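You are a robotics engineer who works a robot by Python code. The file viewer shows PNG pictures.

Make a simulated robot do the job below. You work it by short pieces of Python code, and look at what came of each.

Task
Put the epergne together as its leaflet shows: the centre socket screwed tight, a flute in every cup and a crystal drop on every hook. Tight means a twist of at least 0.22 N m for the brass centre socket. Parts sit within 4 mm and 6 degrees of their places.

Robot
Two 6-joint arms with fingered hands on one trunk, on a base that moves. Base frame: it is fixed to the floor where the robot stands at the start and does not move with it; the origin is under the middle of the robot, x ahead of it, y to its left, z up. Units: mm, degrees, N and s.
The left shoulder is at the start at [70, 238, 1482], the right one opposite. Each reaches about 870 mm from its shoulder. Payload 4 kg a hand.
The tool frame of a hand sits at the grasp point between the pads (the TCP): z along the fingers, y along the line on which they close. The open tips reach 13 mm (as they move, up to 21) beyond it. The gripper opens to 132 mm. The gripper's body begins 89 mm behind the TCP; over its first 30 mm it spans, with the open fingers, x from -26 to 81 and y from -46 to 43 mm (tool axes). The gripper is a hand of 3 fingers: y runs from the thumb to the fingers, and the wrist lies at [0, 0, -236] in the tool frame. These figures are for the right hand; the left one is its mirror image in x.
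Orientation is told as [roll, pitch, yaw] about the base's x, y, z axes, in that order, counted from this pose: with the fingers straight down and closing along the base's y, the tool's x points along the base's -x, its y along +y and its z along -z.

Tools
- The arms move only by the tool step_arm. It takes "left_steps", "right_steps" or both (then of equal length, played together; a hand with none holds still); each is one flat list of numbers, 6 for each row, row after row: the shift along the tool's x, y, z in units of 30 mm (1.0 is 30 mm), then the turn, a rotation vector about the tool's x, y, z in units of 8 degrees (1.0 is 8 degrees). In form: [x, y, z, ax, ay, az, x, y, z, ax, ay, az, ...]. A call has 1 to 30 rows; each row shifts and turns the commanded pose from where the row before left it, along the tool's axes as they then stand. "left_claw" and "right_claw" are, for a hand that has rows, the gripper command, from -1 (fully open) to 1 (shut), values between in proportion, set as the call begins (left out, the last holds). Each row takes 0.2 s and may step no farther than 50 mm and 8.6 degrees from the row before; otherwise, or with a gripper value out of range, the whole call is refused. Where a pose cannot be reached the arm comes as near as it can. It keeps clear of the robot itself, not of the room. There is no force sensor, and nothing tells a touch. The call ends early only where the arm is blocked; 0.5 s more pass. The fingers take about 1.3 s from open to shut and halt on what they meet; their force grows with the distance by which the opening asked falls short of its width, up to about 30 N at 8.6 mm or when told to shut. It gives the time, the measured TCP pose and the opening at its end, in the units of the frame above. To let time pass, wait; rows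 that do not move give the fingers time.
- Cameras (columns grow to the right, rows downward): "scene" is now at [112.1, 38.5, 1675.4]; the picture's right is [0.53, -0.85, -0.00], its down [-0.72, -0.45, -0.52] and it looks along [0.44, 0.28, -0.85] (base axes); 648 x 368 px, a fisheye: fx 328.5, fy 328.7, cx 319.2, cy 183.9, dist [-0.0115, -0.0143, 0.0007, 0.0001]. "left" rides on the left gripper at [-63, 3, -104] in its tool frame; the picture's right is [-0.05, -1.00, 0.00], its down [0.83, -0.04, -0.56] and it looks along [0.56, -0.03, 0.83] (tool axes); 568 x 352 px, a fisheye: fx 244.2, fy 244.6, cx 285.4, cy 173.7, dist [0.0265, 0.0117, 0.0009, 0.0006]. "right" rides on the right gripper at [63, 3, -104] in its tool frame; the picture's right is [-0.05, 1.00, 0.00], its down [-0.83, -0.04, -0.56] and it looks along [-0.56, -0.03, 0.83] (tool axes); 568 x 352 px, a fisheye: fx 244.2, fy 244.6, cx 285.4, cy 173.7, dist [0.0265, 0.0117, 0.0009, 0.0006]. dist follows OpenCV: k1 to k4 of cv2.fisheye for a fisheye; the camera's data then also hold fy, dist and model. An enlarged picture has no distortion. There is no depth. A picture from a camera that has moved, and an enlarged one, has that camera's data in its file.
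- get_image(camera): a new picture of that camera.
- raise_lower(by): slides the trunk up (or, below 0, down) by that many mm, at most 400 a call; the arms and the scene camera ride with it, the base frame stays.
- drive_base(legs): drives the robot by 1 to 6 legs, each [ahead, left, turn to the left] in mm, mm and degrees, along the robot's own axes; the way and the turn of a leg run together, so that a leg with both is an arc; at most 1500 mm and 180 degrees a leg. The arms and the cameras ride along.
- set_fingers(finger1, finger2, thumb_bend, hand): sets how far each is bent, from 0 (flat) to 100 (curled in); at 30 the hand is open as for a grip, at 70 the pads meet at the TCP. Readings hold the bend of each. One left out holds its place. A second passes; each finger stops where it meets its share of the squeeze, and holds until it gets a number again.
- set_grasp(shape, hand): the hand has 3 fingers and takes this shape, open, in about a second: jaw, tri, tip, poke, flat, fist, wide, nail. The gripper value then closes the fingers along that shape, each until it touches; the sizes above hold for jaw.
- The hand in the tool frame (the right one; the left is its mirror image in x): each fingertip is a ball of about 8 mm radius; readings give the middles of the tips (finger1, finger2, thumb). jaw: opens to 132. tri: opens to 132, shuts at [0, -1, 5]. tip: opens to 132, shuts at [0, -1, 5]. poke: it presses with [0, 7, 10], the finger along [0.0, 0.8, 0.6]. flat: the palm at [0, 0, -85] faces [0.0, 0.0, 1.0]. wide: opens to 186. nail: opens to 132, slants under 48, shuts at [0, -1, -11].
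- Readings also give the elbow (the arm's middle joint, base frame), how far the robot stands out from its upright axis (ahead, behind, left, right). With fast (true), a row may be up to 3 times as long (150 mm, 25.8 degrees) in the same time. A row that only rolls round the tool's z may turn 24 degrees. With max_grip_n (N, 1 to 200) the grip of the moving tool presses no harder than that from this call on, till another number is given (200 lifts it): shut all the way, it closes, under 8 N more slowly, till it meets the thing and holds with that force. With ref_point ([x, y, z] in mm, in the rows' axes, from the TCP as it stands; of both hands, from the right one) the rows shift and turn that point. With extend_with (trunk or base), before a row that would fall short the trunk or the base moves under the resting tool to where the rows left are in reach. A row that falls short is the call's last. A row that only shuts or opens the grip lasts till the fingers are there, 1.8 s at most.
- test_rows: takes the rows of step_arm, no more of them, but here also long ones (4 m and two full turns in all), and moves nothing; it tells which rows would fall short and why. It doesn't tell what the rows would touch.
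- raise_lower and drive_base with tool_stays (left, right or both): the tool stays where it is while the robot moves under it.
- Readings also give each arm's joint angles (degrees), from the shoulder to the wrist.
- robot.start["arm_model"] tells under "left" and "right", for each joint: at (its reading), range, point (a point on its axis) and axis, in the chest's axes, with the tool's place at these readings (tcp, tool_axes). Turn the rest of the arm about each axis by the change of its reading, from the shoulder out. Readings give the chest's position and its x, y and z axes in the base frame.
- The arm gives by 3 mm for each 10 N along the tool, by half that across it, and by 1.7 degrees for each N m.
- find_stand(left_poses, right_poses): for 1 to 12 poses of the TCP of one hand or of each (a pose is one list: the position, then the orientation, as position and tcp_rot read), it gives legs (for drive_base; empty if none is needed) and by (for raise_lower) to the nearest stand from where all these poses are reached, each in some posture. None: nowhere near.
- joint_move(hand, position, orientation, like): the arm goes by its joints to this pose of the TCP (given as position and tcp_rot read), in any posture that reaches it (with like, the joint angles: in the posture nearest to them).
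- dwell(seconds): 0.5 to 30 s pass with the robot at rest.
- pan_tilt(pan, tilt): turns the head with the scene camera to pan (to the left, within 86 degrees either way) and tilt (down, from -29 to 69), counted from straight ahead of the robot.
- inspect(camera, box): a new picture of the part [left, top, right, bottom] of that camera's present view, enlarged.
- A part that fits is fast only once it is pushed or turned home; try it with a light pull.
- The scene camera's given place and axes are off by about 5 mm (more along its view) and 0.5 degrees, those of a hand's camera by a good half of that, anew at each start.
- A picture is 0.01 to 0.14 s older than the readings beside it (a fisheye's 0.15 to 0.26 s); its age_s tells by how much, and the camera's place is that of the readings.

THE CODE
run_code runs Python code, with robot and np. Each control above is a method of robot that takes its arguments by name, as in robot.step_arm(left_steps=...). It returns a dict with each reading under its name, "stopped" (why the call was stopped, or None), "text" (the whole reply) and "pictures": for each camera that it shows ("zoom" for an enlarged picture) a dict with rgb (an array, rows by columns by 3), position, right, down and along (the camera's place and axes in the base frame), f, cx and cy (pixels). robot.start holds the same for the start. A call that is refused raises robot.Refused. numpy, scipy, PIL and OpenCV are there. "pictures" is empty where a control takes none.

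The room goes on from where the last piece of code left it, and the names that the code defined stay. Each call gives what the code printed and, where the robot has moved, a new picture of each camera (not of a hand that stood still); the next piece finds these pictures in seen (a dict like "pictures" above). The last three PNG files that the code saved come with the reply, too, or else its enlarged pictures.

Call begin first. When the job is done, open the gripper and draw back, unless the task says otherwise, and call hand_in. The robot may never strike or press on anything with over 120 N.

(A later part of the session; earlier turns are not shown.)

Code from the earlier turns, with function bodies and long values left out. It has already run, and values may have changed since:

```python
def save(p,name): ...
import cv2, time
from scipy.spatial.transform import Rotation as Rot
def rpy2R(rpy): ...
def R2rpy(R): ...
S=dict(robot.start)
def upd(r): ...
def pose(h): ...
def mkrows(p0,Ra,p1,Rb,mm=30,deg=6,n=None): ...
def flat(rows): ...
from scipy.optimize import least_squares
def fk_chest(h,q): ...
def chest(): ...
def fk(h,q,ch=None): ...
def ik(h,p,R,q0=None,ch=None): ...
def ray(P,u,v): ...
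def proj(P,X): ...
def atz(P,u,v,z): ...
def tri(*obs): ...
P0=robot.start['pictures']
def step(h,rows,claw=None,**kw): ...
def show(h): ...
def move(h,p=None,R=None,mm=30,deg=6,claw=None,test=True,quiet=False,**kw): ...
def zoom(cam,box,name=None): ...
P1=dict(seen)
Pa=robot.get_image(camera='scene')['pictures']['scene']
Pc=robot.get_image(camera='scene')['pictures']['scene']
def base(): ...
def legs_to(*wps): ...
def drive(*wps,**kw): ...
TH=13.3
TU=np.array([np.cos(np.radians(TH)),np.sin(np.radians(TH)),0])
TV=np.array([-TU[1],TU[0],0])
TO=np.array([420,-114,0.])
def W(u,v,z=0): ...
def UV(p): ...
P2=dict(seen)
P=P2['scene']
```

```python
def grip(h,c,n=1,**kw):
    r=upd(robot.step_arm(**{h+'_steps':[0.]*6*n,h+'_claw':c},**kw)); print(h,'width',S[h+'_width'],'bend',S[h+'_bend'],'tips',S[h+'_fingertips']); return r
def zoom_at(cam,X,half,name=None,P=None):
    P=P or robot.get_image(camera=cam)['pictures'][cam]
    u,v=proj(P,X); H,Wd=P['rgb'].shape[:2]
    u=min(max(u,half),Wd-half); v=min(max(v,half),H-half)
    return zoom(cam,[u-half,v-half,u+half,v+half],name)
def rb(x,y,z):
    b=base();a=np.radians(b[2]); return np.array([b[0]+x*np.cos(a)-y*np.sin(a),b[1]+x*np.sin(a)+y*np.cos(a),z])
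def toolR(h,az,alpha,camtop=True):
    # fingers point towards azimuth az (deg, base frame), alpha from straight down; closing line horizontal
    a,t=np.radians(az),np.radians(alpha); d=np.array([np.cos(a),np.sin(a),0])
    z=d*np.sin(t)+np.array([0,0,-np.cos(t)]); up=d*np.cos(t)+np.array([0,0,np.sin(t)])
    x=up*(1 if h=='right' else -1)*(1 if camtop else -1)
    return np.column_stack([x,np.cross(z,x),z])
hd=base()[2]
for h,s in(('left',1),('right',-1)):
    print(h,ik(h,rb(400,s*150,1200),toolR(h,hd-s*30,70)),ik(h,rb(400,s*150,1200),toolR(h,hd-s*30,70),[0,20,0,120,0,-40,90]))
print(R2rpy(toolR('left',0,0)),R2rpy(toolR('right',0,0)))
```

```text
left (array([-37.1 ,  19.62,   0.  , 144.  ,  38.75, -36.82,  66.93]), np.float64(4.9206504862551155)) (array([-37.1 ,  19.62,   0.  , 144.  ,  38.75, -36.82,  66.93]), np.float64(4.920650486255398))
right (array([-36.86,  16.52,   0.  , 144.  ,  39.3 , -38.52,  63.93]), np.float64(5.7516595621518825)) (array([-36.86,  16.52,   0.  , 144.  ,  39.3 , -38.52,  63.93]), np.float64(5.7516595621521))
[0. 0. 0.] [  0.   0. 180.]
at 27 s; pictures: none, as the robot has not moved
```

```python
def rows_from(poses,p0,Ra):
    rows=[]
    for p,R in poses:
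        rows.append(list(Ra.T@(p-p0)/30)+list(np.degrees(Rot.from_matrix(Ra.T@R).as_rotvec())/8)); p0,Ra=p,R
    return rows
def jpath(h,p,R,seed=None,mm=35,deg=7.5):
    q0=np.array(S[h+'_joint angles'],float); q1,e=ik(h,np.array(p,float),R,seed)
    if e>3: raise RuntimeError(f'ik {e} {q1}')
    p0,Ra=pose(h); pf,Rf,_=fk(h,q0); dp=p0-pf; dR=Rot.from_matrix(Ra@Rf.T).as_rotvec()
    n=2
    while True:
        ps=[]
        for i in range(1,n+1):
            s=i/n; a,B,_=fk(h,q0+(q1-q0)*s); ps.append((a+dp*(1-s),Rot.from_rotvec(dR*(1-s)).as_matrix()@B))
        ps[-1]=(np.array(p,float),R)
        rows=rows_from(ps,p0,Ra); A=np.array(rows)
        if np.linalg.norm(A[:,:3],axis=1).max()*30<=mm and np.linalg.norm(A[:,3:],axis=1).max()*8<=deg: break
        n+=1
    return rows,ps,q1
def jmove(h,p,R,seed=None,zmin=None,dry=False,**kw):
    rows,ps,q1=jpath(h,p,R,seed,**kw); Z=min(a[2] for a,_ in ps)
    print('rows',len(rows),'q1',q1,'min z',round(Z,1))
    if dry: print(np.array([UV(a) for a,_ in ps[::3]])); return
    if zmin is not None and Z<zmin: raise RuntimeError('too low')
    r=step(h,rows); show(h); return r
jmove('left',rb(440,150,1180),toolR('left',hd-30,70),zmin=1000)
jmove('right',rb(440,-150,1180),toolR('right',hd+30,70),seed=[-30,20,0,140,40,-40,60],zmin=1000)
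```

```text
rows 11 q1 [-28.87  13.54   0.   137.29  40.59 -42.09  61.41] min z 1024.6
left p [ 754.2  -61.5 1181. ] rpy [  0.  -70.1  74.3] w 131.8 q [-29.3  14.3   0.  137.9  40.5 -41.8  62.1] t 29.8
rows 23 q1 [-28.76  10.67   0.   137.54  39.97 -43.71  59.43] min z 1026.6
right p [1045.2   13.5 1178.7] rpy [  0.4  70.2 -45.4] w 131.9 q [-29.8  11.3   0.  137.9  40.3 -42.5  59.4] t 35.5
at 36 s; pictures: scene, right, left
```

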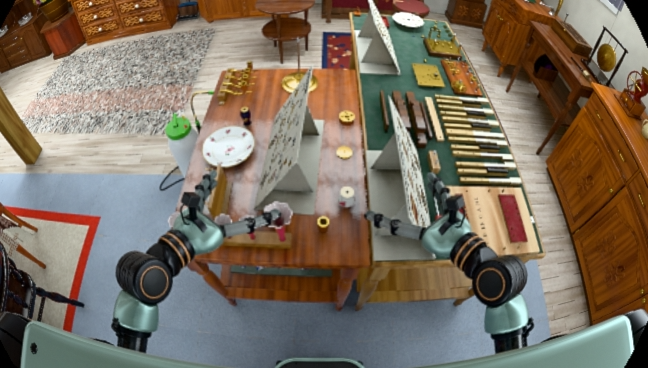

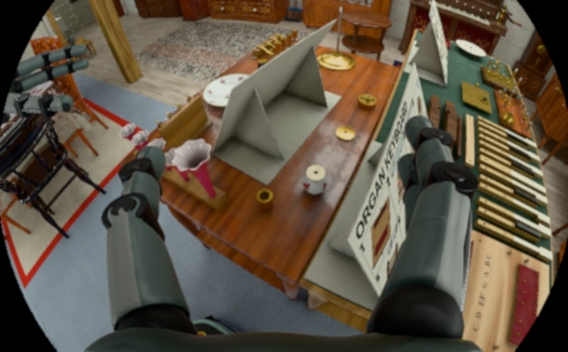

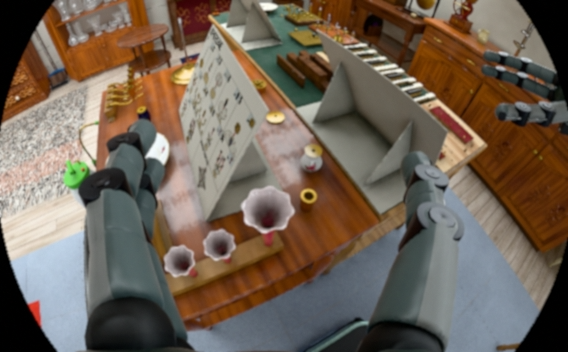

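```python
def tile(Ps,cols=2,size=None):
    ims=[p['rgb'] if isinstance(p,dict) else p for p in Ps]
    if size: ims=[cv2.resize(i,(size,int(size*i.shape[0]/i.shape[1])),interpolation=cv2.INTER_AREA) for i in ims]
    H=max(i.shape[0] for i in ims);Wd=max(i.shape[1] for i in ims); rows=-(-len(ims)//cols)
    out=np.zeros((H*rows,Wd*cols,3),np.uint8)
    for k,i in enumerate(ims): out[k//cols*H:k//cols*H+i.shape[0],k%cols*Wd:k%cols*Wd+i.shape[1]]=i
    return out
Z=[zoom('scene',[355,165,495,305])]
for c in (0.2,0.7,1):
    grip('right',c); Z.append(zoom('scene',[355,165,495,305]))
save(tile(Z,2,500),'a.png')
upd(robot.set_grasp(shape='nail',hand='right')); Z=[]
for c in (0.2,0.7,1):
    grip('right',c); Z.append(zoom('scene',[355,165,495,305]))
upd(robot.set_grasp(shape='tip',hand='right'));grip('right',1); Z.append(zoom('scene',[355,165,495,305]))
save(tile(Z,2,500),'b.png')
```

```text
right width 45.4 bend [57.0, 57.0, 56.0] tips [[12.2, 29.7, 5.1], [-11.9, 28.7, 4.6], [1.2, -30.2, 3.4]]
right width 19.0 bend [65.0, 65.0, 65.0] tips [[12.1, 16.7, 4.9], [-12.2, 16.5, 5.7], [0.1, -16.7, 4.5]]
right width 0.0 bend [72.0, 72.0, 71.0] tips [[12.1, 2.8, 3.8], [-12.4, 3.8, 3.9], [-0.2, -1.7, 2.1]]
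right width 52.8 bend [56.0, 56.0, 42.0] tips [[12.2, 35.5, -8.2], [-12.1, 34.7, -8.0], [0.4, -36.1, -8.3]]
right width 19.2 bend [71.0, 71.0, 54.0] tips [[12.2, 16.2, -10.9], [-12.6, 17.3, -11.2], [0.2, -17.8, -13.1]]
right width 0.1 bend [78.0, 78.0, 90.0] tips [[12.1, 2.7, -13.2], [-12.4, 2.0, -13.1], [-0.7, -3.0, -14.5]]
right width 0.0 bend [71.0, 71.0, 69.0] tips [[11.9, 4.1, 5.2], [-12.1, 4.3, 5.5], [0.5, -10.6, 4.0]]
at 53 s; pictures: scene, right, a.png, b.png
```

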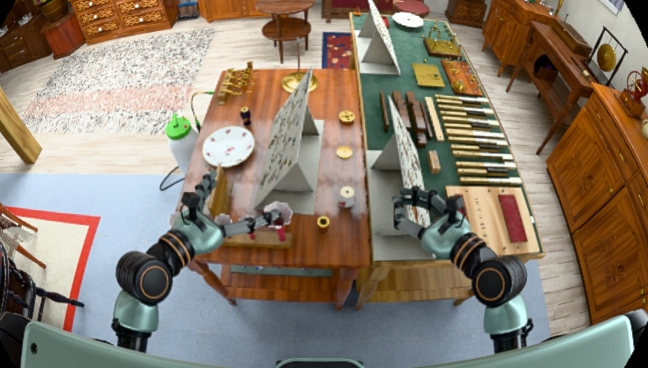

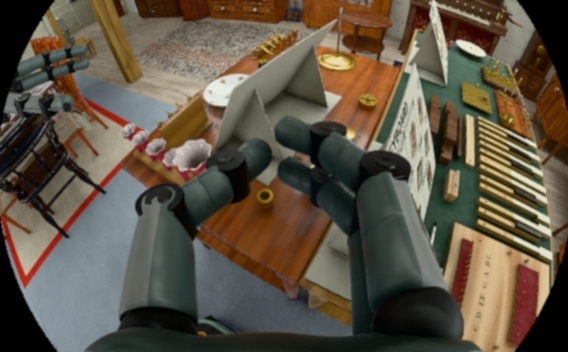

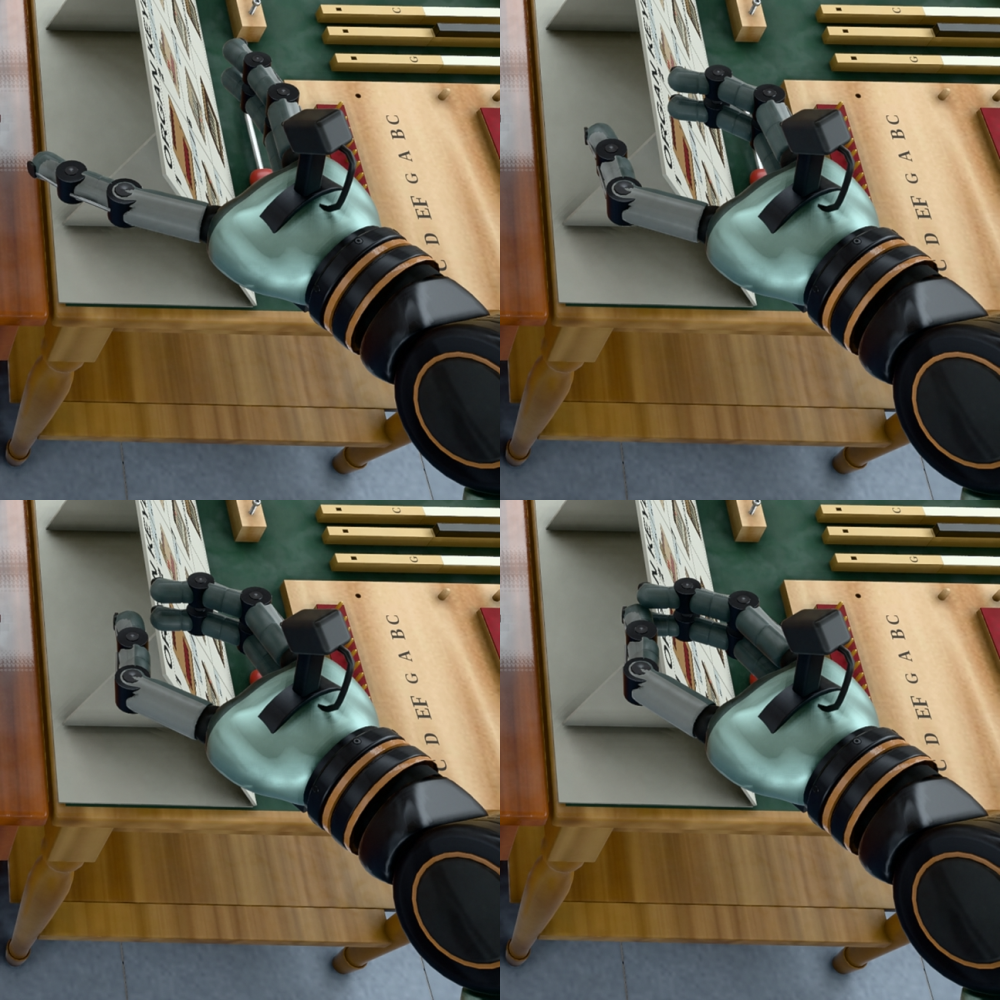

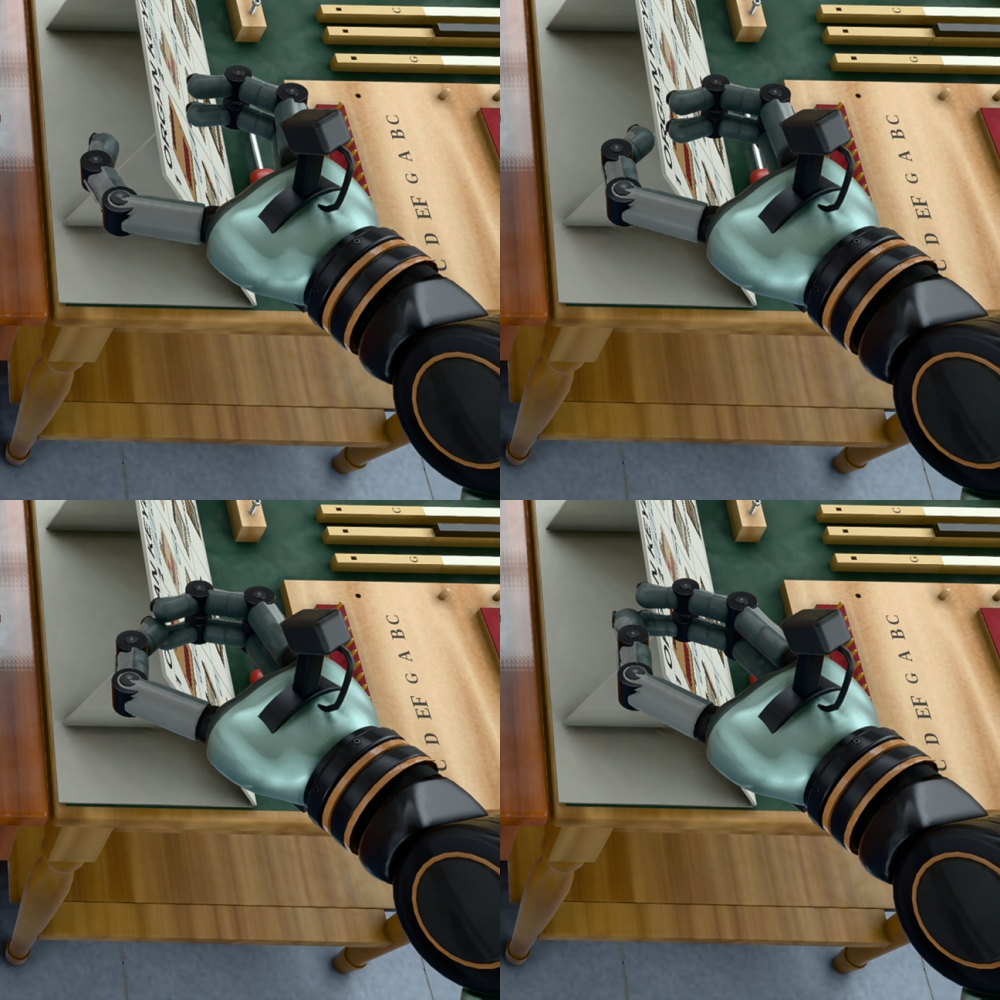

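```python
upd(robot.set_grasp(shape='jaw',hand='right'))
def pics(*cams): return [robot.get_image(camera=c)['pictures'][c] for c in cams]
Ps,Pr,Pl=pics('scene','right','left')
for n,obs in dict(
 leafTR=[(Ps,307,101),(Pr,236,85),(Pl,249,130)] ,
 leafTL=[(Ps,312,67),(Pr,335,20),(Pl,213,25)],
 otherTopNear=[(Ps,405,178),(Pr,348,238),(Pl,447,130)],
 otherTopFar=[(Ps,388,95),(Pr,415,63),(Pl,319,31)],
 socket=[(Ps,323,221),(Pr,265,195),(Pl,309,196)],
 knop=[(Ps,347,191),(Pr,315,173),(Pl,314,150)],
 cap=[(Ps,344,152),(Pr,345,133),(Pl,275,118)],
 hub=[(Ps,347,114),(Pr,368,97)],
 rod=[(Pr,341,8),(Ps,298,46)],
 ).items():
    X,e=tri(*obs); print(n,X,UV(X),e)
save(tile([cv2.resize(p['rgb'],None,fx=2,fy=2,interpolation=cv2.INTER_CUBIC) for p in(Ps,)],1),'a.png')
```

```text
leafTR [ 777.34  188.61 1068.36] [ 417.37  212.29 1068.36] [112.0, 38.4, 74.8]
leafTL [ 722.34  553.58 1045.68] [ 447.81  580.12 1045.68] [7.0, 3.4, 4.2]
otherTopNear [1068.82   72.3  1076.26] [ 674.27   32.04 1076.26] [57.7, 28.0, 32.8]
otherTopFar [ 989.68  468.04 1044.17] [ 688.3   435.37 1044.17] [5.2, 4.3, 6.5]
socket [871.61 113.88 831.09] [491.92 117.87 831.09] [7.2, 3.0, 5.8]
knop [919.29 225.42 842.85] [563.98 215.45 842.85] [8.1, 4.4, 4.0]
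cap [870.64 429.83 781.56] [563.66 425.57 781.56] [8.1, 4.7, 5.5]
hub [853.   579.75 829.45] [580.99 575.53 829.45] [4.9, 4.9]
rod [ 638.7   702.43 1035.47] [ 400.66  744.22 1035.47] [5.5, 5.5]
at 54 s; pictures: scene, right, a.png
```

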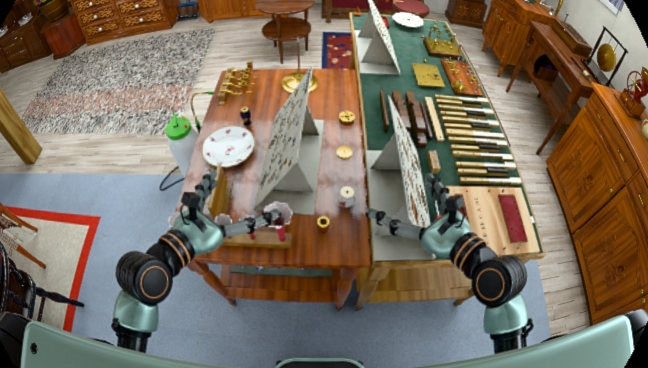

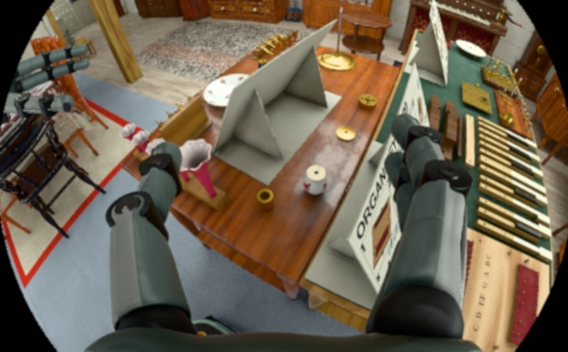

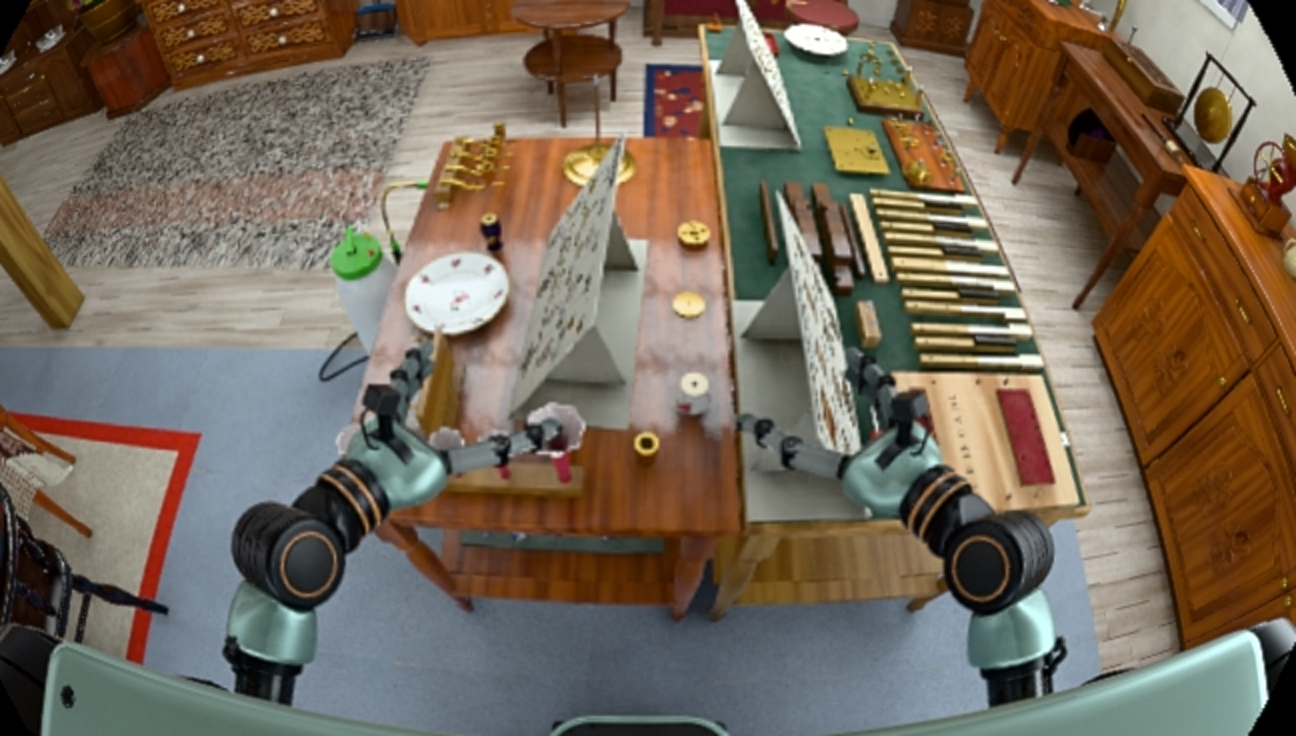

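```python
drive([*W(520,-290)[:2],103.3])
FEAT=dict(knop=(W(564,215,843),9),cap=(W(566,425,790),9),hub=(W(583,588,815),9),dish=(W(160,420,790),9))
def darkblob(P,X,dia,rad_mm=16):
    g=cv2.GaussianBlur(P['rgb'].astype(np.float32),(0,0),1.2); g=g[...,0]*.7+g[...,1]*.3
    u,v=proj(P,X); d=(X-P['position'])@P['along']; s=P['f']/d; r=dia/2*s
    resp=cv2.GaussianBlur(g,(0,0),r*1.3)-cv2.GaussianBlur(g,(0,0),r*.5)
    yy,xx=np.mgrid[:g.shape[0],:g.shape[1]]
    m=np.hypot(xx-u,yy-v)<rad_mm*s
    if not m.any(): return None
    k=np.argmax(np.where(m,resp,-1e9)); y0,x0=divmod(k,g.shape[1])
    near=np.hypot(xx-x0,yy-y0)<r*1.7
    lo=np.percentile(g[near],5); hi=np.percentile(g[near],80)
    B=((g<lo*.25+hi*.75)&near).astype(np.uint8); n,lab=cv2.connectedComponents(B)
    if lab[y0,x0]==0: return None
    M=lab==lab[y0,x0]
    return xx[M].mean(),yy[M].mean(),M.sum()/(np.pi*r*r)
OBS=[]
def crop(P,u,v,h=60,size=120):
    im=P['rgb'].copy(); cv2.drawMarker(im,(int(round(u)),int(round(v))),(0,255,0),cv2.MARKER_CROSS,10,1)
    im=cv2.getRectSubPix(im,(2*h,2*h),(float(u),float(v))); return cv2.resize(im,(size,size))
def strip(P): return {k:v for k,v in P.items() if k!='rgb'}
def collect(cam,names,tag):
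    P=robot.get_image(camera=cam)['pictures'][cam]; T=[]
    for n in names:
        X,dia=FEAT[n]; u,v=proj(P,X); H,Wd=P['rgb'].shape[:2]
        if not(20<u<Wd-20 and 15<v<H-15) or np.hypot(u-P['cx'],v-P['cy'])/P['f']>.95: continue
        Z=zoom_at(cam,X,35,P=P); b=darkblob(Z,X,dia)
        if b is None: continue
        OBS.append(dict(cam=cam,n=n,P=strip(Z),u=b[0],v=b[1],tag=tag,ok=True))
        c=crop(Z,b[0],b[1],h=int(30*Z['f']/((X-Z['position'])@Z['along']))); cv2.putText(c,f'{len(OBS)-1}',(2,12),0,.45,(0,255,255),1); T.append(c)
    return T
T=[]
for i,(pan,tilt) in enumerate([(0,55),(30,65),(-30,45),(25,40),(-20,68)]):
    upd(robot.pan_tilt(pan=pan,tilt=tilt)); T+=collect('scene',FEAT,f's{i}')
T+=collect('left',FEAT,'l0')+collect('right',FEAT,'r0')
upd(robot.pan_tilt(pan=0,tilt=55))
save(tile(T,8),'a.png')
```

```text
base [ 996.9 -273.2  103. ] t 56.4
at 65 s; pictures: scene, right, left, a.png
```

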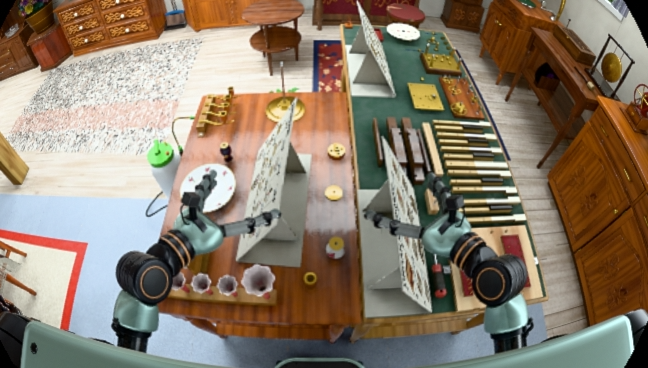

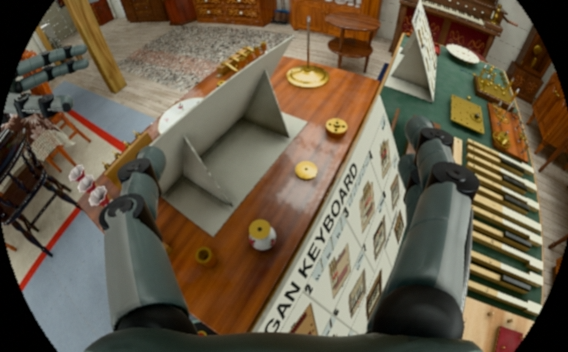

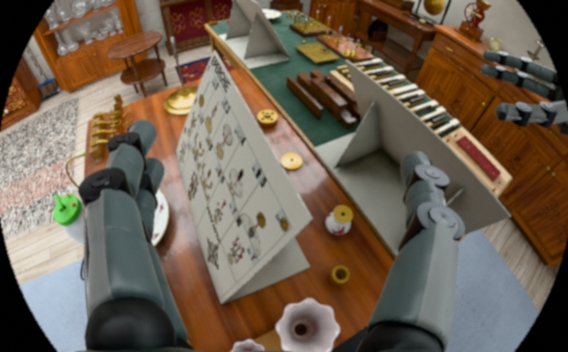

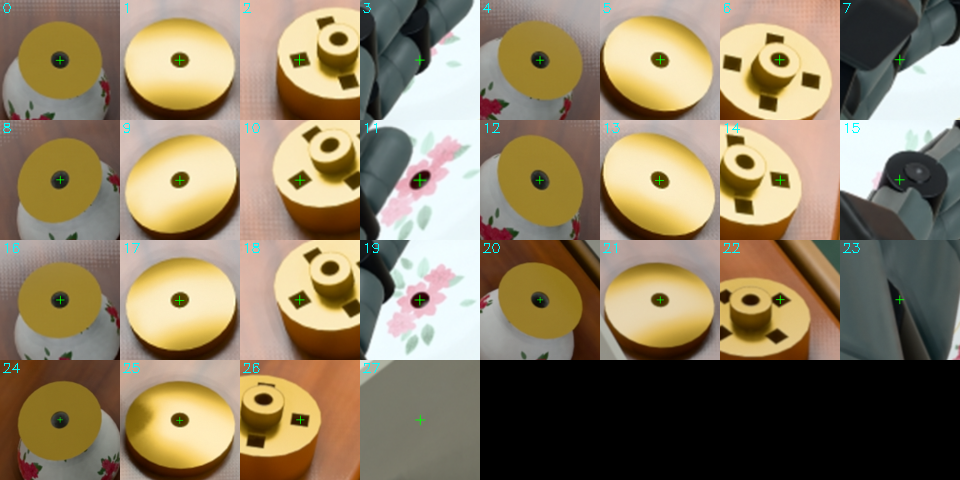

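```python
for i in (2,3,7,10,14,15,18,22,23,26,27): OBS[i]['ok']=False
FEAT['hub']=(tri(*[(OBS[6]['P'],OBS[6]['u'],OBS[6]['v'])],(seen['right'],336,125),(seen['left'],267,115))[0],9); print(UV(FEAT['hub'][0]))
def collect(cam,names,tag,rad=12):
    P=robot.get_image(camera=cam)['pictures'][cam]; T=[]
    for n in names:
        X,dia=FEAT[n]; u,v=proj(P,X); H,Wd=P['rgb'].shape[:2]
        if not(20<u<Wd-20 and 15<v<H-15) or np.hypot(u-P['cx'],v-P['cy'])/P['f']>.95: continue
        Z=zoom_at(cam,X,35,P=P); b=darkblob(Z,X,dia,rad)
        if b is None: continue
        OBS.append(dict(cam=cam,n=n,P=Z,u=b[0],v=b[1],tag=tag,ok=True))
        c=crop(Z,b[0],b[1],h=int(30*Z['f']/((X-Z['position'])@Z['along']))); cv2.putText(c,f'{len(OBS)-1}',(2,12),0,.45,(0,255,255),1); T.append(c)
    return T
HD=103.3
move('left',W(240,150,1180),toolR('left',HD,70))
T=[]
for i,(u,v,z,az,al) in enumerate([(600,230,1130,25,50),(570,380,1110,20,40),(600,330,1120,70,50),(620,300,1120,-25,55),(560,330,1090,20,25)]):
    try: jmove('right',W(u,v,z),toolR('right',HD+az,al),zmin=1080)
    except Exception as e: print(e); continue
    T+=collect('right',['knop','cap','hub'],f'r{i+1}')
save(tile(T,8),'a.png')
```

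```text
[577.76 590.74 808.24]
left p [ 620.4   88.8 1177.9] rpy [ -0.4 -69.9 103.3] w 131.8 q [-37.8  27.5   0.  140.7 -13.7 -35.6 127.6] t 66.9
ik 10.8061606269692 [ -6.88 -23.     0.   121.4    6.83 -72.12  52.53]
rows 12 q1 [ 24.33 -21.11   0.    82.8   -8.29 -69.39  72.24] min z 1086.1
right p [ 980.1  352.7 1087.9] rpy [ -1.6  50.1 -59.9] w 130.5 q [  6.2  -9.7   0.  101.9   8.3 -61.   68.4] t 69.8
rows 8 q1 [ 28.19   1.18   0.    77.81  47.41 -86.02  24.83] min z 1082.1
right p [ 930.8  347.2 1118.4] rpy [ 0.1 50.3 -6.6] w 130.5 q [ 27.9   1.6   0.   78.5  48.  -86.1  24.9] t 71.9
ik 85.58791928870801 [  4.7  -23.     0.   101.47 -27.6  -53.63 104.44]
ik 10.131294733574785 [ 26.06 -23.     0.    81.47 -13.1  -84.86  73.95]
at 72 s; pictures: scene, right, left, a.png
```

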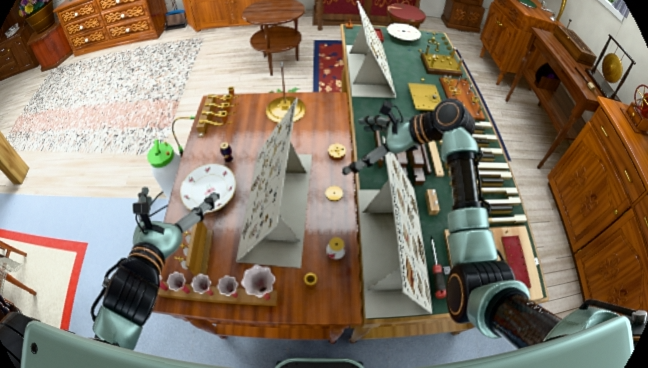

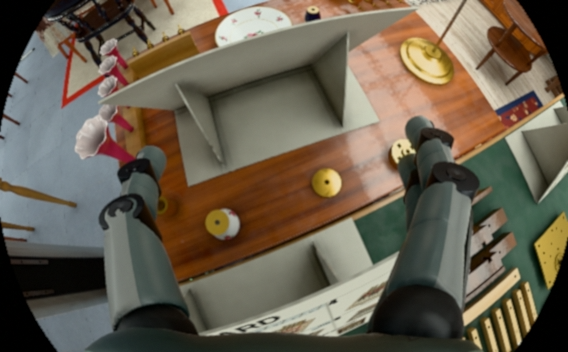

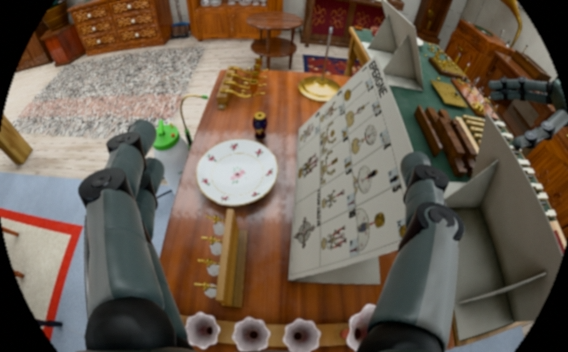

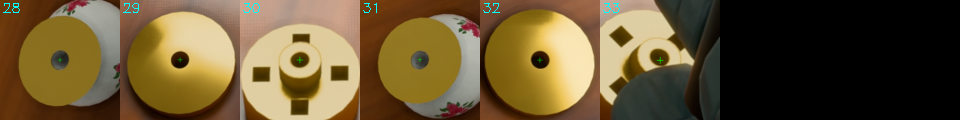

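```python
def upd(r):
    for k,v in r.items():
        if k not in('pictures',): S[k]=v
    ex=[l for l in r.get('text','').split('\n') if l.split(':')[0] not in r and 'joints allow' not in l and l.strip()]
    if r.get('stopped'): print('STOPPED:',r['stopped'])
    if ex: print('NOTE:',ex)
    return r
def tested(h,rows):
    t=robot.test_rows(**{h+'_steps':flat(rows[:30])})['text']
    if 'fall short' in t: raise RuntimeError('NOT MOVED: '+t[:500])
def jmove(h,p,R,seed=None,zmin=None,dry=False,**kw):
    rows,ps,q1=jpath(h,p,R,seed,**kw); Z=min(a[2] for a,_ in ps)
    if dry: print(len(rows),q1,np.array([UV(a) for a,_ in ps[::3]])); return
    if zmin is not None and Z<zmin: raise RuntimeError(f'too low {Z}')
    tested(h,rows); r=step(h,rows); show(h); return r
OBS[33]['ok']=False
drive([*W(400,-290)[:2],103.3])
FEAT['bal']=(tri((seen['left'],260,116),(seen['scene'],226,146))[0],9); print(UV(FEAT['bal'][0]))
FEAT['dish']=(tri((seen['left'],237,173),*[(OBS[i]['P'],OBS[i]['u'],OBS[i]['v']) for i in(11,19)])[0],9); print(UV(FEAT['dish'][0]))
T=[]
for i,(u,v,z,az,al) in enumerate([(570,380,1110,0,40),(570,200,1120,15,45),(640,300,1120,-20,55),(590,330,1090,10,20),(590,380,1120,80,35)]):
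    try: jmove('right',W(u,v,z),toolR('right',HD+az,al),zmin=1080)
    except Exception as e: print(e); continue
    T+=collect('right',['knop','cap','hub'],f'r{i+11}')
for i,(u,v,z,az,al) in enumerate([(180,300,1080,0,55),(150,400,1020,-10,30),(170,430,1000,-60,40),(60,330,1020,25,50),(130,450,1000,-20,5)]):
    try: jmove('left',W(u,v,z),toolR('left',HD+az,al),zmin=960)
    except Exception as e: print(e); continue
    T+=collect('left',['dish','bal'],f'l{i+11}')
T+=collect('scene',FEAT,'s11')
save(tile(T,8),'a.png')
```

```text
base [ 869.3 -306.4  103.5] t 74.0
[181.16 618.13 807.56]
[126.88 468.06 730.59]
right p [ 886.2  385.8 1110.9] rpy [  0.  40. -77.] w 130.5 q [ 21.6 -10.2   0.   90.9 -10.4 -72.4  90.3] t 76.4
NOT MOVED: right hand would fall short: row 1, 2, 3, 4, 5, 6 (row 1: the arm would meet the robot's body; short by 13.0 mm and 1.0 degrees; another posture of the arm reaches the last pose; with extend_with the robot looks for a place from which the rows are in reach)
right fingertips at the last pose, as now bent (base frame): [[988.0, 258.0, 1125.0], [996.0, 243.0, 1108.0], [862.0, 179.0, 1117.0]]
NOT MOVED: right hand would fall short: row 1, 2, 3, 4 (row 1: the arm would meet the robot's body; short by 19.0 mm and 5.0 degrees; the last pose is in reach with the trunk moved by -350.0 mm; with extend_with the robot looks for a place from which the rows are in reach)
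right fingertips at the last pose, as now bent (base frame): [[1048.0, 329.0, 1127.0], [1047.0, 315.0, 1107.0], [899.0, 338.0, 1117.0]]
right p [ 918.2  344.6 1089.3] rpy [  0.1  19.9 -66.3] w 130.5 q [ 27.1  -4.    0.   87.5  -0.6 -94.9  80.9] t 77.7
right p [ 907.6  391.  1121.3] rpy [ 0.4 34.9  3.3] w 130.5 q [ 49.3   9.8   0.   49.1  41.4 -94.6   8. ] t 80.7
left p [ 526.6  219.6 1078.9] rpy [ -0.2 -55.  103.6] w 131.8 q [ -2.9  -5.7   0.  108.6  -3.8 -50.4  87.8] t 83.5
left p [ 473.2  309.2 1022.9] rpy [  0.2 -30.1  93. ] w 131.8 q [ 29.7   3.1   0.   67.6   8.7 -67.7  77.6] t 85.1
ik 15.281774793422539 [ 56.7    9.82   0.    10.75  49.57 -58.44  -0.31]
left p [ 403.5  219.9 1018.6] rpy [  0.1 -49.6 128. ] w 131.8 q [  7.    3.2   0.   89.7 -20.5 -52.1 121.6] t 87.3
ik 43.57608596700022 [ 62.79   2.53   0.    10.75   3.28 -61.8   66.59]
at 87 s; pictures: scene, right, left, a.png
```

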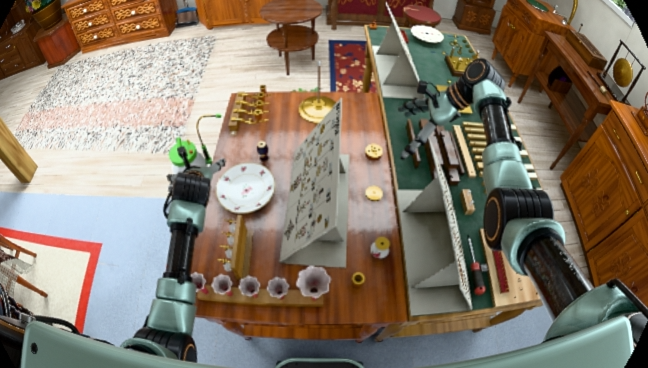

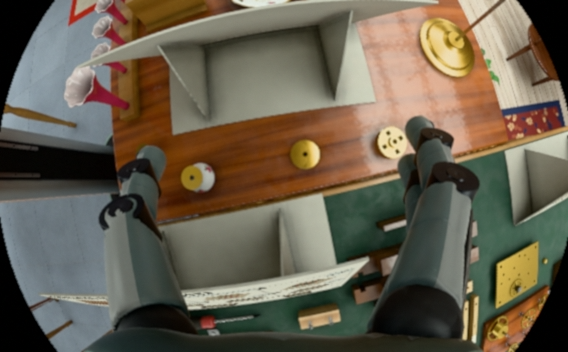

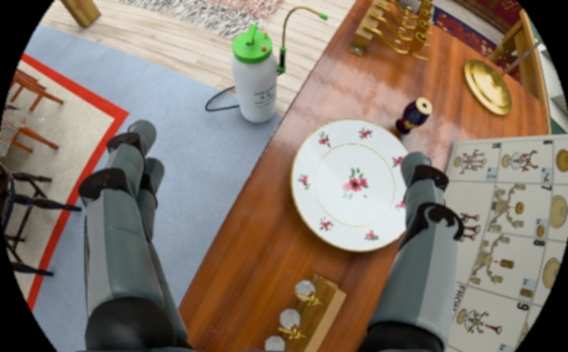

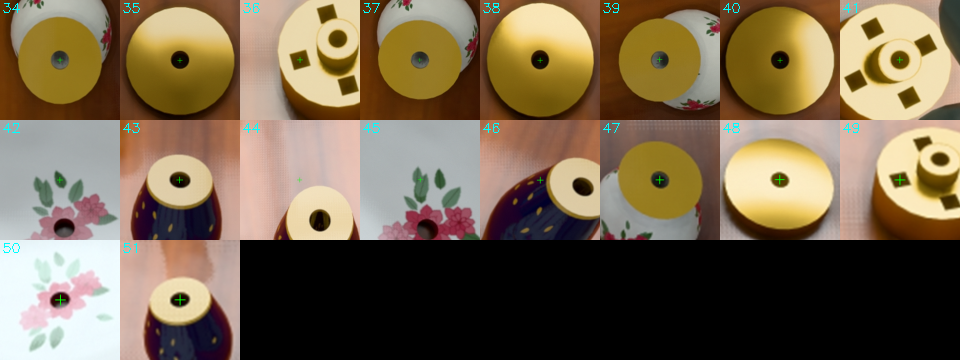

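```python
for i in (36,42,44,45,46,49): OBS[i]['ok']=False
CAL={c:np.zeros(6) for c in('scene','left','right')}
def fix(P,c):
    c=CAL[c] if isinstance(c,str) else c
    M=np.column_stack([P['right'],P['down'],P['along']]); U,_,Vt=np.linalg.svd(M); M=U@Vt
    Q=dict(P); Q['position']=np.array(P['position'])+M@c[:3]; M=M@Rot.from_rotvec(np.radians(c[3:])).as_matrix()
    Q['right'],Q['down'],Q['along']=M.T; return Q
def BA(verbose=True):
    ob=[o for o in OBS if o['ok']]; names=sorted({o['n'] for o in ob}); cams=list(CAL)
    x0=np.r_[np.concatenate([CAL[c] for c in cams]),np.concatenate([FEAT[n][0] for n in names])]
    def f(x,raw=False):
        res=[]
        for o in ob:
            c=x[6*cams.index(o['cam']):][:6]; X=x[18+3*names.index(o['n']):][:3]
            Q=fix(o['P'],c); org,d=ray(Q,o['u'],o['v']); e=(X-org)-d*((X-org)@d); D=(X-org)@d
            res.append(e if raw else e/np.hypot(.6,D*.0012))
        if raw: return np.array(res)
        pr=[x[6*i:6*i+6]/(np.array([4,4,6,.4,.4,.4])*(1 if c=='scene' else .6)) for i,c in enumerate(cams)]
        return np.r_[np.concatenate(res),np.concatenate(pr)]
    s=least_squares(f,x0,loss='soft_l1',f_scale=2)
    for i,c in enumerate(cams): CAL[c]=s.x[6*i:6*i+6]
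    for i,n in enumerate(names): FEAT[n]=(s.x[18+3*i:21+3*i],FEAT[n][1])
    E=np.linalg.norm(f(s.x,True),axis=1); sd=np.sqrt(np.diag(np.linalg.inv(s.jac.T@s.jac)))
    if verbose:
        for i,c in enumerate(cams): print(c,CAL[c],'sd',sd[6*i:6*i+6],'rms',np.sqrt(np.mean([e**2 for e,o in zip(E,ob) if o['cam']==c])).round(2))
        for i,n in enumerate(names): print(n,FEAT[n][0],UV(FEAT[n][0]),'sd',sd[18+3*i:21+3*i])
        print('worst',[(OBS.index(o) if 0 else o['tag']+o['n'],round(float(e),1)) for e,o in sorted(zip(E,ob),key=lambda t:-t[0])[:6]])
FEAT['dish']=(W(160,420,785),9)
BA()
T=[]
for i in (36,42,44,45,46,49):
    o=OBS[i]; b=darkblob(fix(o['P'],o['cam']),FEAT[o['n']][0],9,8)
    if b: o['u'],o['v'],o['ok']=b[0],b[1],True; T.append(crop(o['P'],b[0],b[1]))
save(tile(T,8),'a.png')
```

```text
scene [-7.68  2.28 -3.5  -0.13 -0.1  -0.44] sd [3.15 2.86 1.47 0.16 0.17 0.08] rms 0.85
left [ 1.96 -0.93 -3.62  0.07  0.06 -0.14] sd [1.86 1.74 2.69 0.18 0.18 0.24] rms 0.77
right [-0.17  0.27 -9.24 -0.24 -0.1   0.12] sd [1.34 1.53 2.2  0.19 0.17 0.17] rms 3.0
bal [474.9  470.55 867.79] [187.91 556.24 867.79] sd [2.64 7.04 8.01]
cap [871.78 421.33 792.63] [562.82 417.04 792.63] sd [0.66 0.92 1.93]
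dish [460.28 329.72 787.37] [141.28 422.55 787.37] sd [ 5.98  6.78 11.83]
hub [844.83 594.9  810.75] [576.52 592.15 810.75] sd [1.3  2.91 4.14]
knop [918.93 220.61 844.52] [562.52 210.86 844.52] sd [0.64 0.74 1.48]
worst [('r11cap', 5.9), ('r11knop', 5.8), ('r14cap', 4.6), ('r14knop', 4.5), ('r3cap', 2.4), ('r3knop', 2.4)]
at 87 s; pictures: a.png
```

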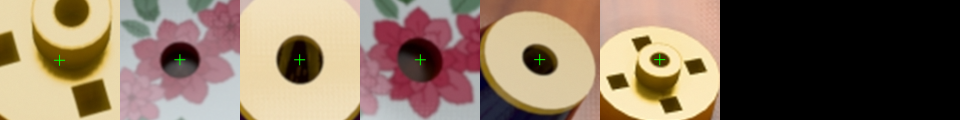

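```python
OBS[36]['ok']=False
BA()
def resid(o):
    Q=fix(o['P'],o['cam']); org,d=ray(Q,o['u'],o['v']); X=FEAT[o['n']][0]; e=(X-org)-d*((X-org)@d); return np.array([e@TU,e@TV,e[2]])
for i,o in enumerate(OBS):
    if o['ok'] and o['cam']!='scene': print(i,o['tag'],o['n'],resid(o),o['P'].get('age_s'))
n0=len(OBS)
jmove('right',W(570,380,1110),toolR('right',HD,40))
T=collect('right',['knop','cap'],'r21'); upd(robot.dwell(seconds=1.0)); T+=collect('right',['knop','cap'],'r22')
for o in OBS[n0:]: print(o['tag'],o['n'],resid(o),o['P']['position'],o['u'],o['v'])
```

```text
scene [-8.39  1.52 -2.56 -0.17 -0.03 -0.43] sd [3.   2.75 1.39 0.16 0.16 0.07] rms 0.95
left [ 0.91 -0.7   0.61  0.11  0.19 -0.26] sd [1.52 1.63 1.8  0.17 0.16 0.2 ] rms 1.03
right [-0.08  0.51 -7.88 -0.24 -0.07  0.15] sd [1.33 1.53 2.07 0.19 0.16 0.17] rms 3.09
bal [472.71 481.91 854.94] [188.39 567.8  854.94] sd [1.19 2.32 2.63]
cap [872.25 421.44 792.45] [563.3  417.03 792.45] sd [0.64 0.89 1.89]
dish [462.01 329.76 787.5 ] [142.97 422.2  787.5 ] sd [1.   1.62 2.91]
hub [845.61 594.3  811.02] [577.14 591.39 811.02] sd [1.11 2.62 3.63]
knop [919.15 221.2  844.13] [562.88 211.38 844.13] sd [0.62 0.7  1.49]
worst [('r11knop', 5.7), ('r11cap', 5.5), ('r14cap', 5.2), ('r14knop', 5.1), ('r3cap', 2.6), ('s11bal', 2.5)]
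20 l0 knop [ 0.99 -1.3   0.16] 0.178
21 l0 cap [-0.52  0.5   0.09] 0.178
24 r0 knop [0.11 1.08 0.28] 0.255
25 r0 cap [0.18 0.55 0.33] 0.255
28 r2 knop [ 0.61  1.   -0.39] 0.25
29 r2 cap [-0.01  0.3   0.1 ] 0.25
30 r2 hub [-0.21 -0.58 -0.4 ] 0.25
31 r3 knop [-2.06  0.03  0.4 ] 0.243
32 r3 cap [ 1.63 -1.94 -0.72] 0.243
34 r11 knop [ 4.21 -3.71  1.2 ] 0.233
35 r11 cap [-2.27 -5.02 -0.67] 0.233
37 r14 knop [-0.    4.73 -1.89] 0.239
38 r14 cap [0.88 5.12 0.62] 0.239
39 r15 knop [ 1.01 -0.41  0.08] 0.238
40 r15 cap [ 0.69 -0.08 -0.06] 0.238
41 r15 hub [0.39 0.13 0.04] 0.238
42 l11 dish [-0.49  0.28  0.16] 0.174
43 l11 bal [0.48 0.8  0.77] 0.174
44 l12 bal [-0.51 -1.12 -0.72] 0.182
45 l14 dish [ 0.22 -0.13 -0.01] 0.192
46 l14 bal [-0.47  0.25  0.05] 0.192
right p [ 885.3  387.1 1111. ] rpy [ -0.3  40.  -76.5] w 130.5 q [ 21.7 -10.    0.   90.7  -9.6 -72.5  89.7] t 90.4
r21 knop [ 6.38 -3.98  1.21] [ 893.8  370.6 1229.7] 257.1688417618271 214.18760195758566
r21 cap [ 0.64 -5.18 -0.72] [ 893.8  370.6 1229.7] 281.8567355666429 256.22380612972205
r22 knop [ 2.22 -0.87  0.27] [ 892.8  369.5 1229. ] 276.56957928802586 225.28478964401293
r22 cap [ 1.32 -0.96 -0.15] [ 892.8  369.5 1229. ] 282.7579022988506 269.79741379310343
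at 91 s; pictures: scene, right, 169_zoom.png, 172_zoom.png, 173_zoom.png
```

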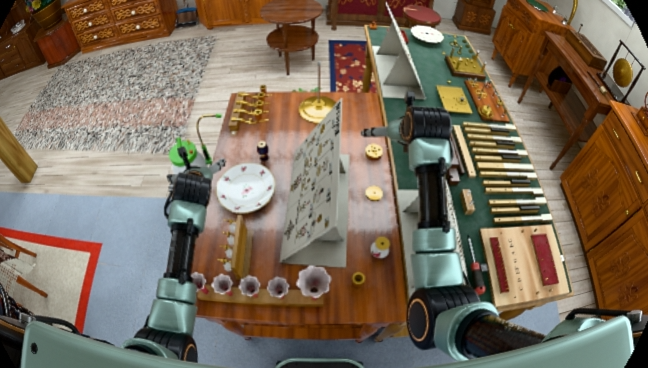

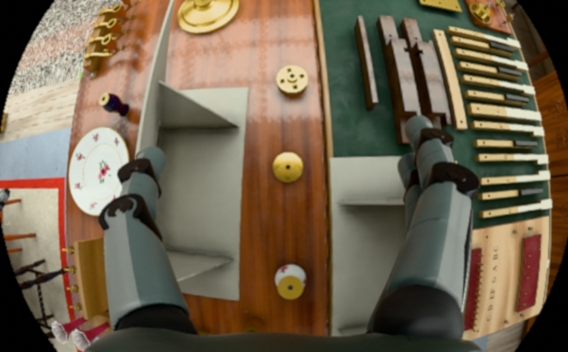

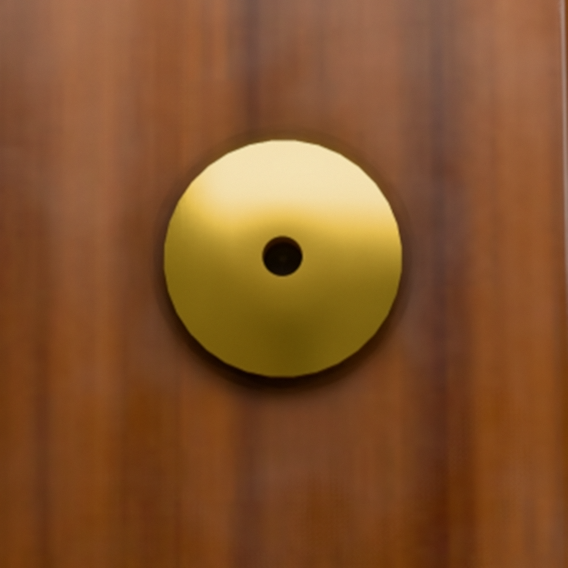

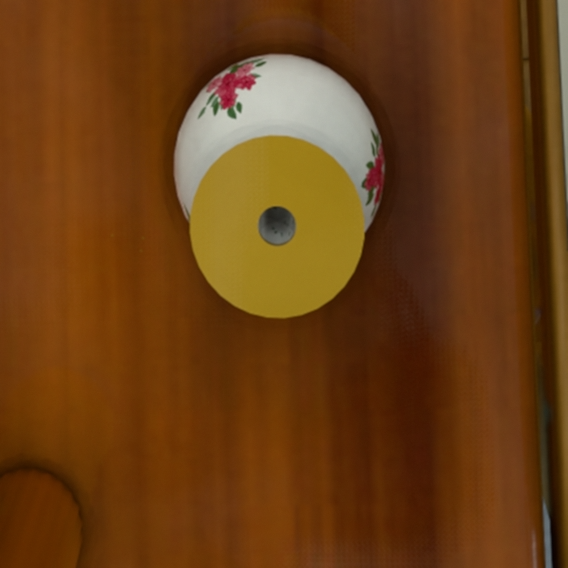

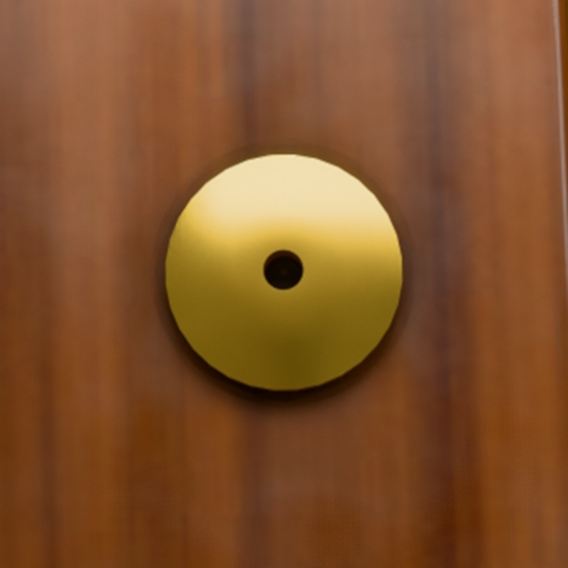

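```python
for o in OBS:
    if o['tag'] not in('r22',): o['ok']=False
def settle(t=1.0): upd(robot.dwell(seconds=t))
T=[]
for i,(u,v,z,az,al) in enumerate([(590,330,1090,10,20),(590,380,1120,80,35),(600,300,1120,70,55),(620,200,1110,25,50),(640,450,1100,5,60)]):
    try: jmove('right',W(u,v,z),toolR('right',HD+az,al),zmin=1080)
    except Exception as e: print(str(e)[:150]); continue
    settle(); T+=collect('right',['knop','cap','hub'],f'r{i+31}',7)
jmove('right',W(720,200,1150),toolR('right',HD,60),zmin=1080)
for i,(u,v,z,az,al) in enumerate([(60,330,1020,25,50),(150,400,1020,-10,30),(150,380,1000,-60,45),(150,370,930,-5,50),(180,300,1080,0,55),(250,250,1150,-45,60)]):
    try: jmove('left',W(u,v,z),toolR('left',HD+az,al),zmin=920)
    except Exception as e: print(str(e)[:150]); continue
    settle(); T+=collect('left',['dish','bal']+(['knop'] if i==5 else []),f'l{i+31}',7)
jmove('left',W(60,150,1150),toolR('left',HD,60),zmin=1080)
for i,(pan,tilt) in enumerate([(30,65),(-30,45),(25,40),(-20,68),(0,55)]):
    upd(robot.pan_tilt(pan=pan,tilt=tilt)); settle(.6); T+=collect('scene',FEAT,f's{i+31}',12)
save(tile(T,10),'a.png')
```

```text
right p [ 918.5  343.4 1091.4] rpy [ -0.3  19.9 -66.9] w 130.5 q [ 26.9  -3.9   0.   87.9  -0.4 -95.   81.3] t 92.5
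right p [ 908.1  389.6 1120.1] rpy [-0.1 34.8  2.8] w 130.5 q [ 48.8   9.9   0.   50.   41.4 -95.1   8.5] t 96.8
right p [ 936.   315.8 1120.8] rpy [ 0.3 55.  -6.2] w 130.5 q [ 22.1  22.    0.   79.6  73.1 -84.3  19.1] t 99.2
too low 1076.2355341494185
too low 1074.8051942643601
Traceback (most recent call last):
  File "code24", line 10, in <module>
    jmove('right',W(720,200,1150),toolR('right',HD,60),zmin=1080)
    ~~~~~^^^^^^^^^^^^^^^^^^^^^^^^^^^^^^^^^^^^^^^^^^^^^^^^^^^^^^^^
  File "code21", line 15, in jmove
    if zmin is not None and Z<zmin: raise RuntimeError(f'too low {Z}')
                                    ^^^^^^^^^^^^^^^^^^^^^^^^^^^^^^^^^^
RuntimeError: too low 1055.2736795092735
at 100 s; pictures: scene, right, 192_zoom.png, 193_zoom.png, 194_zoom.png
```

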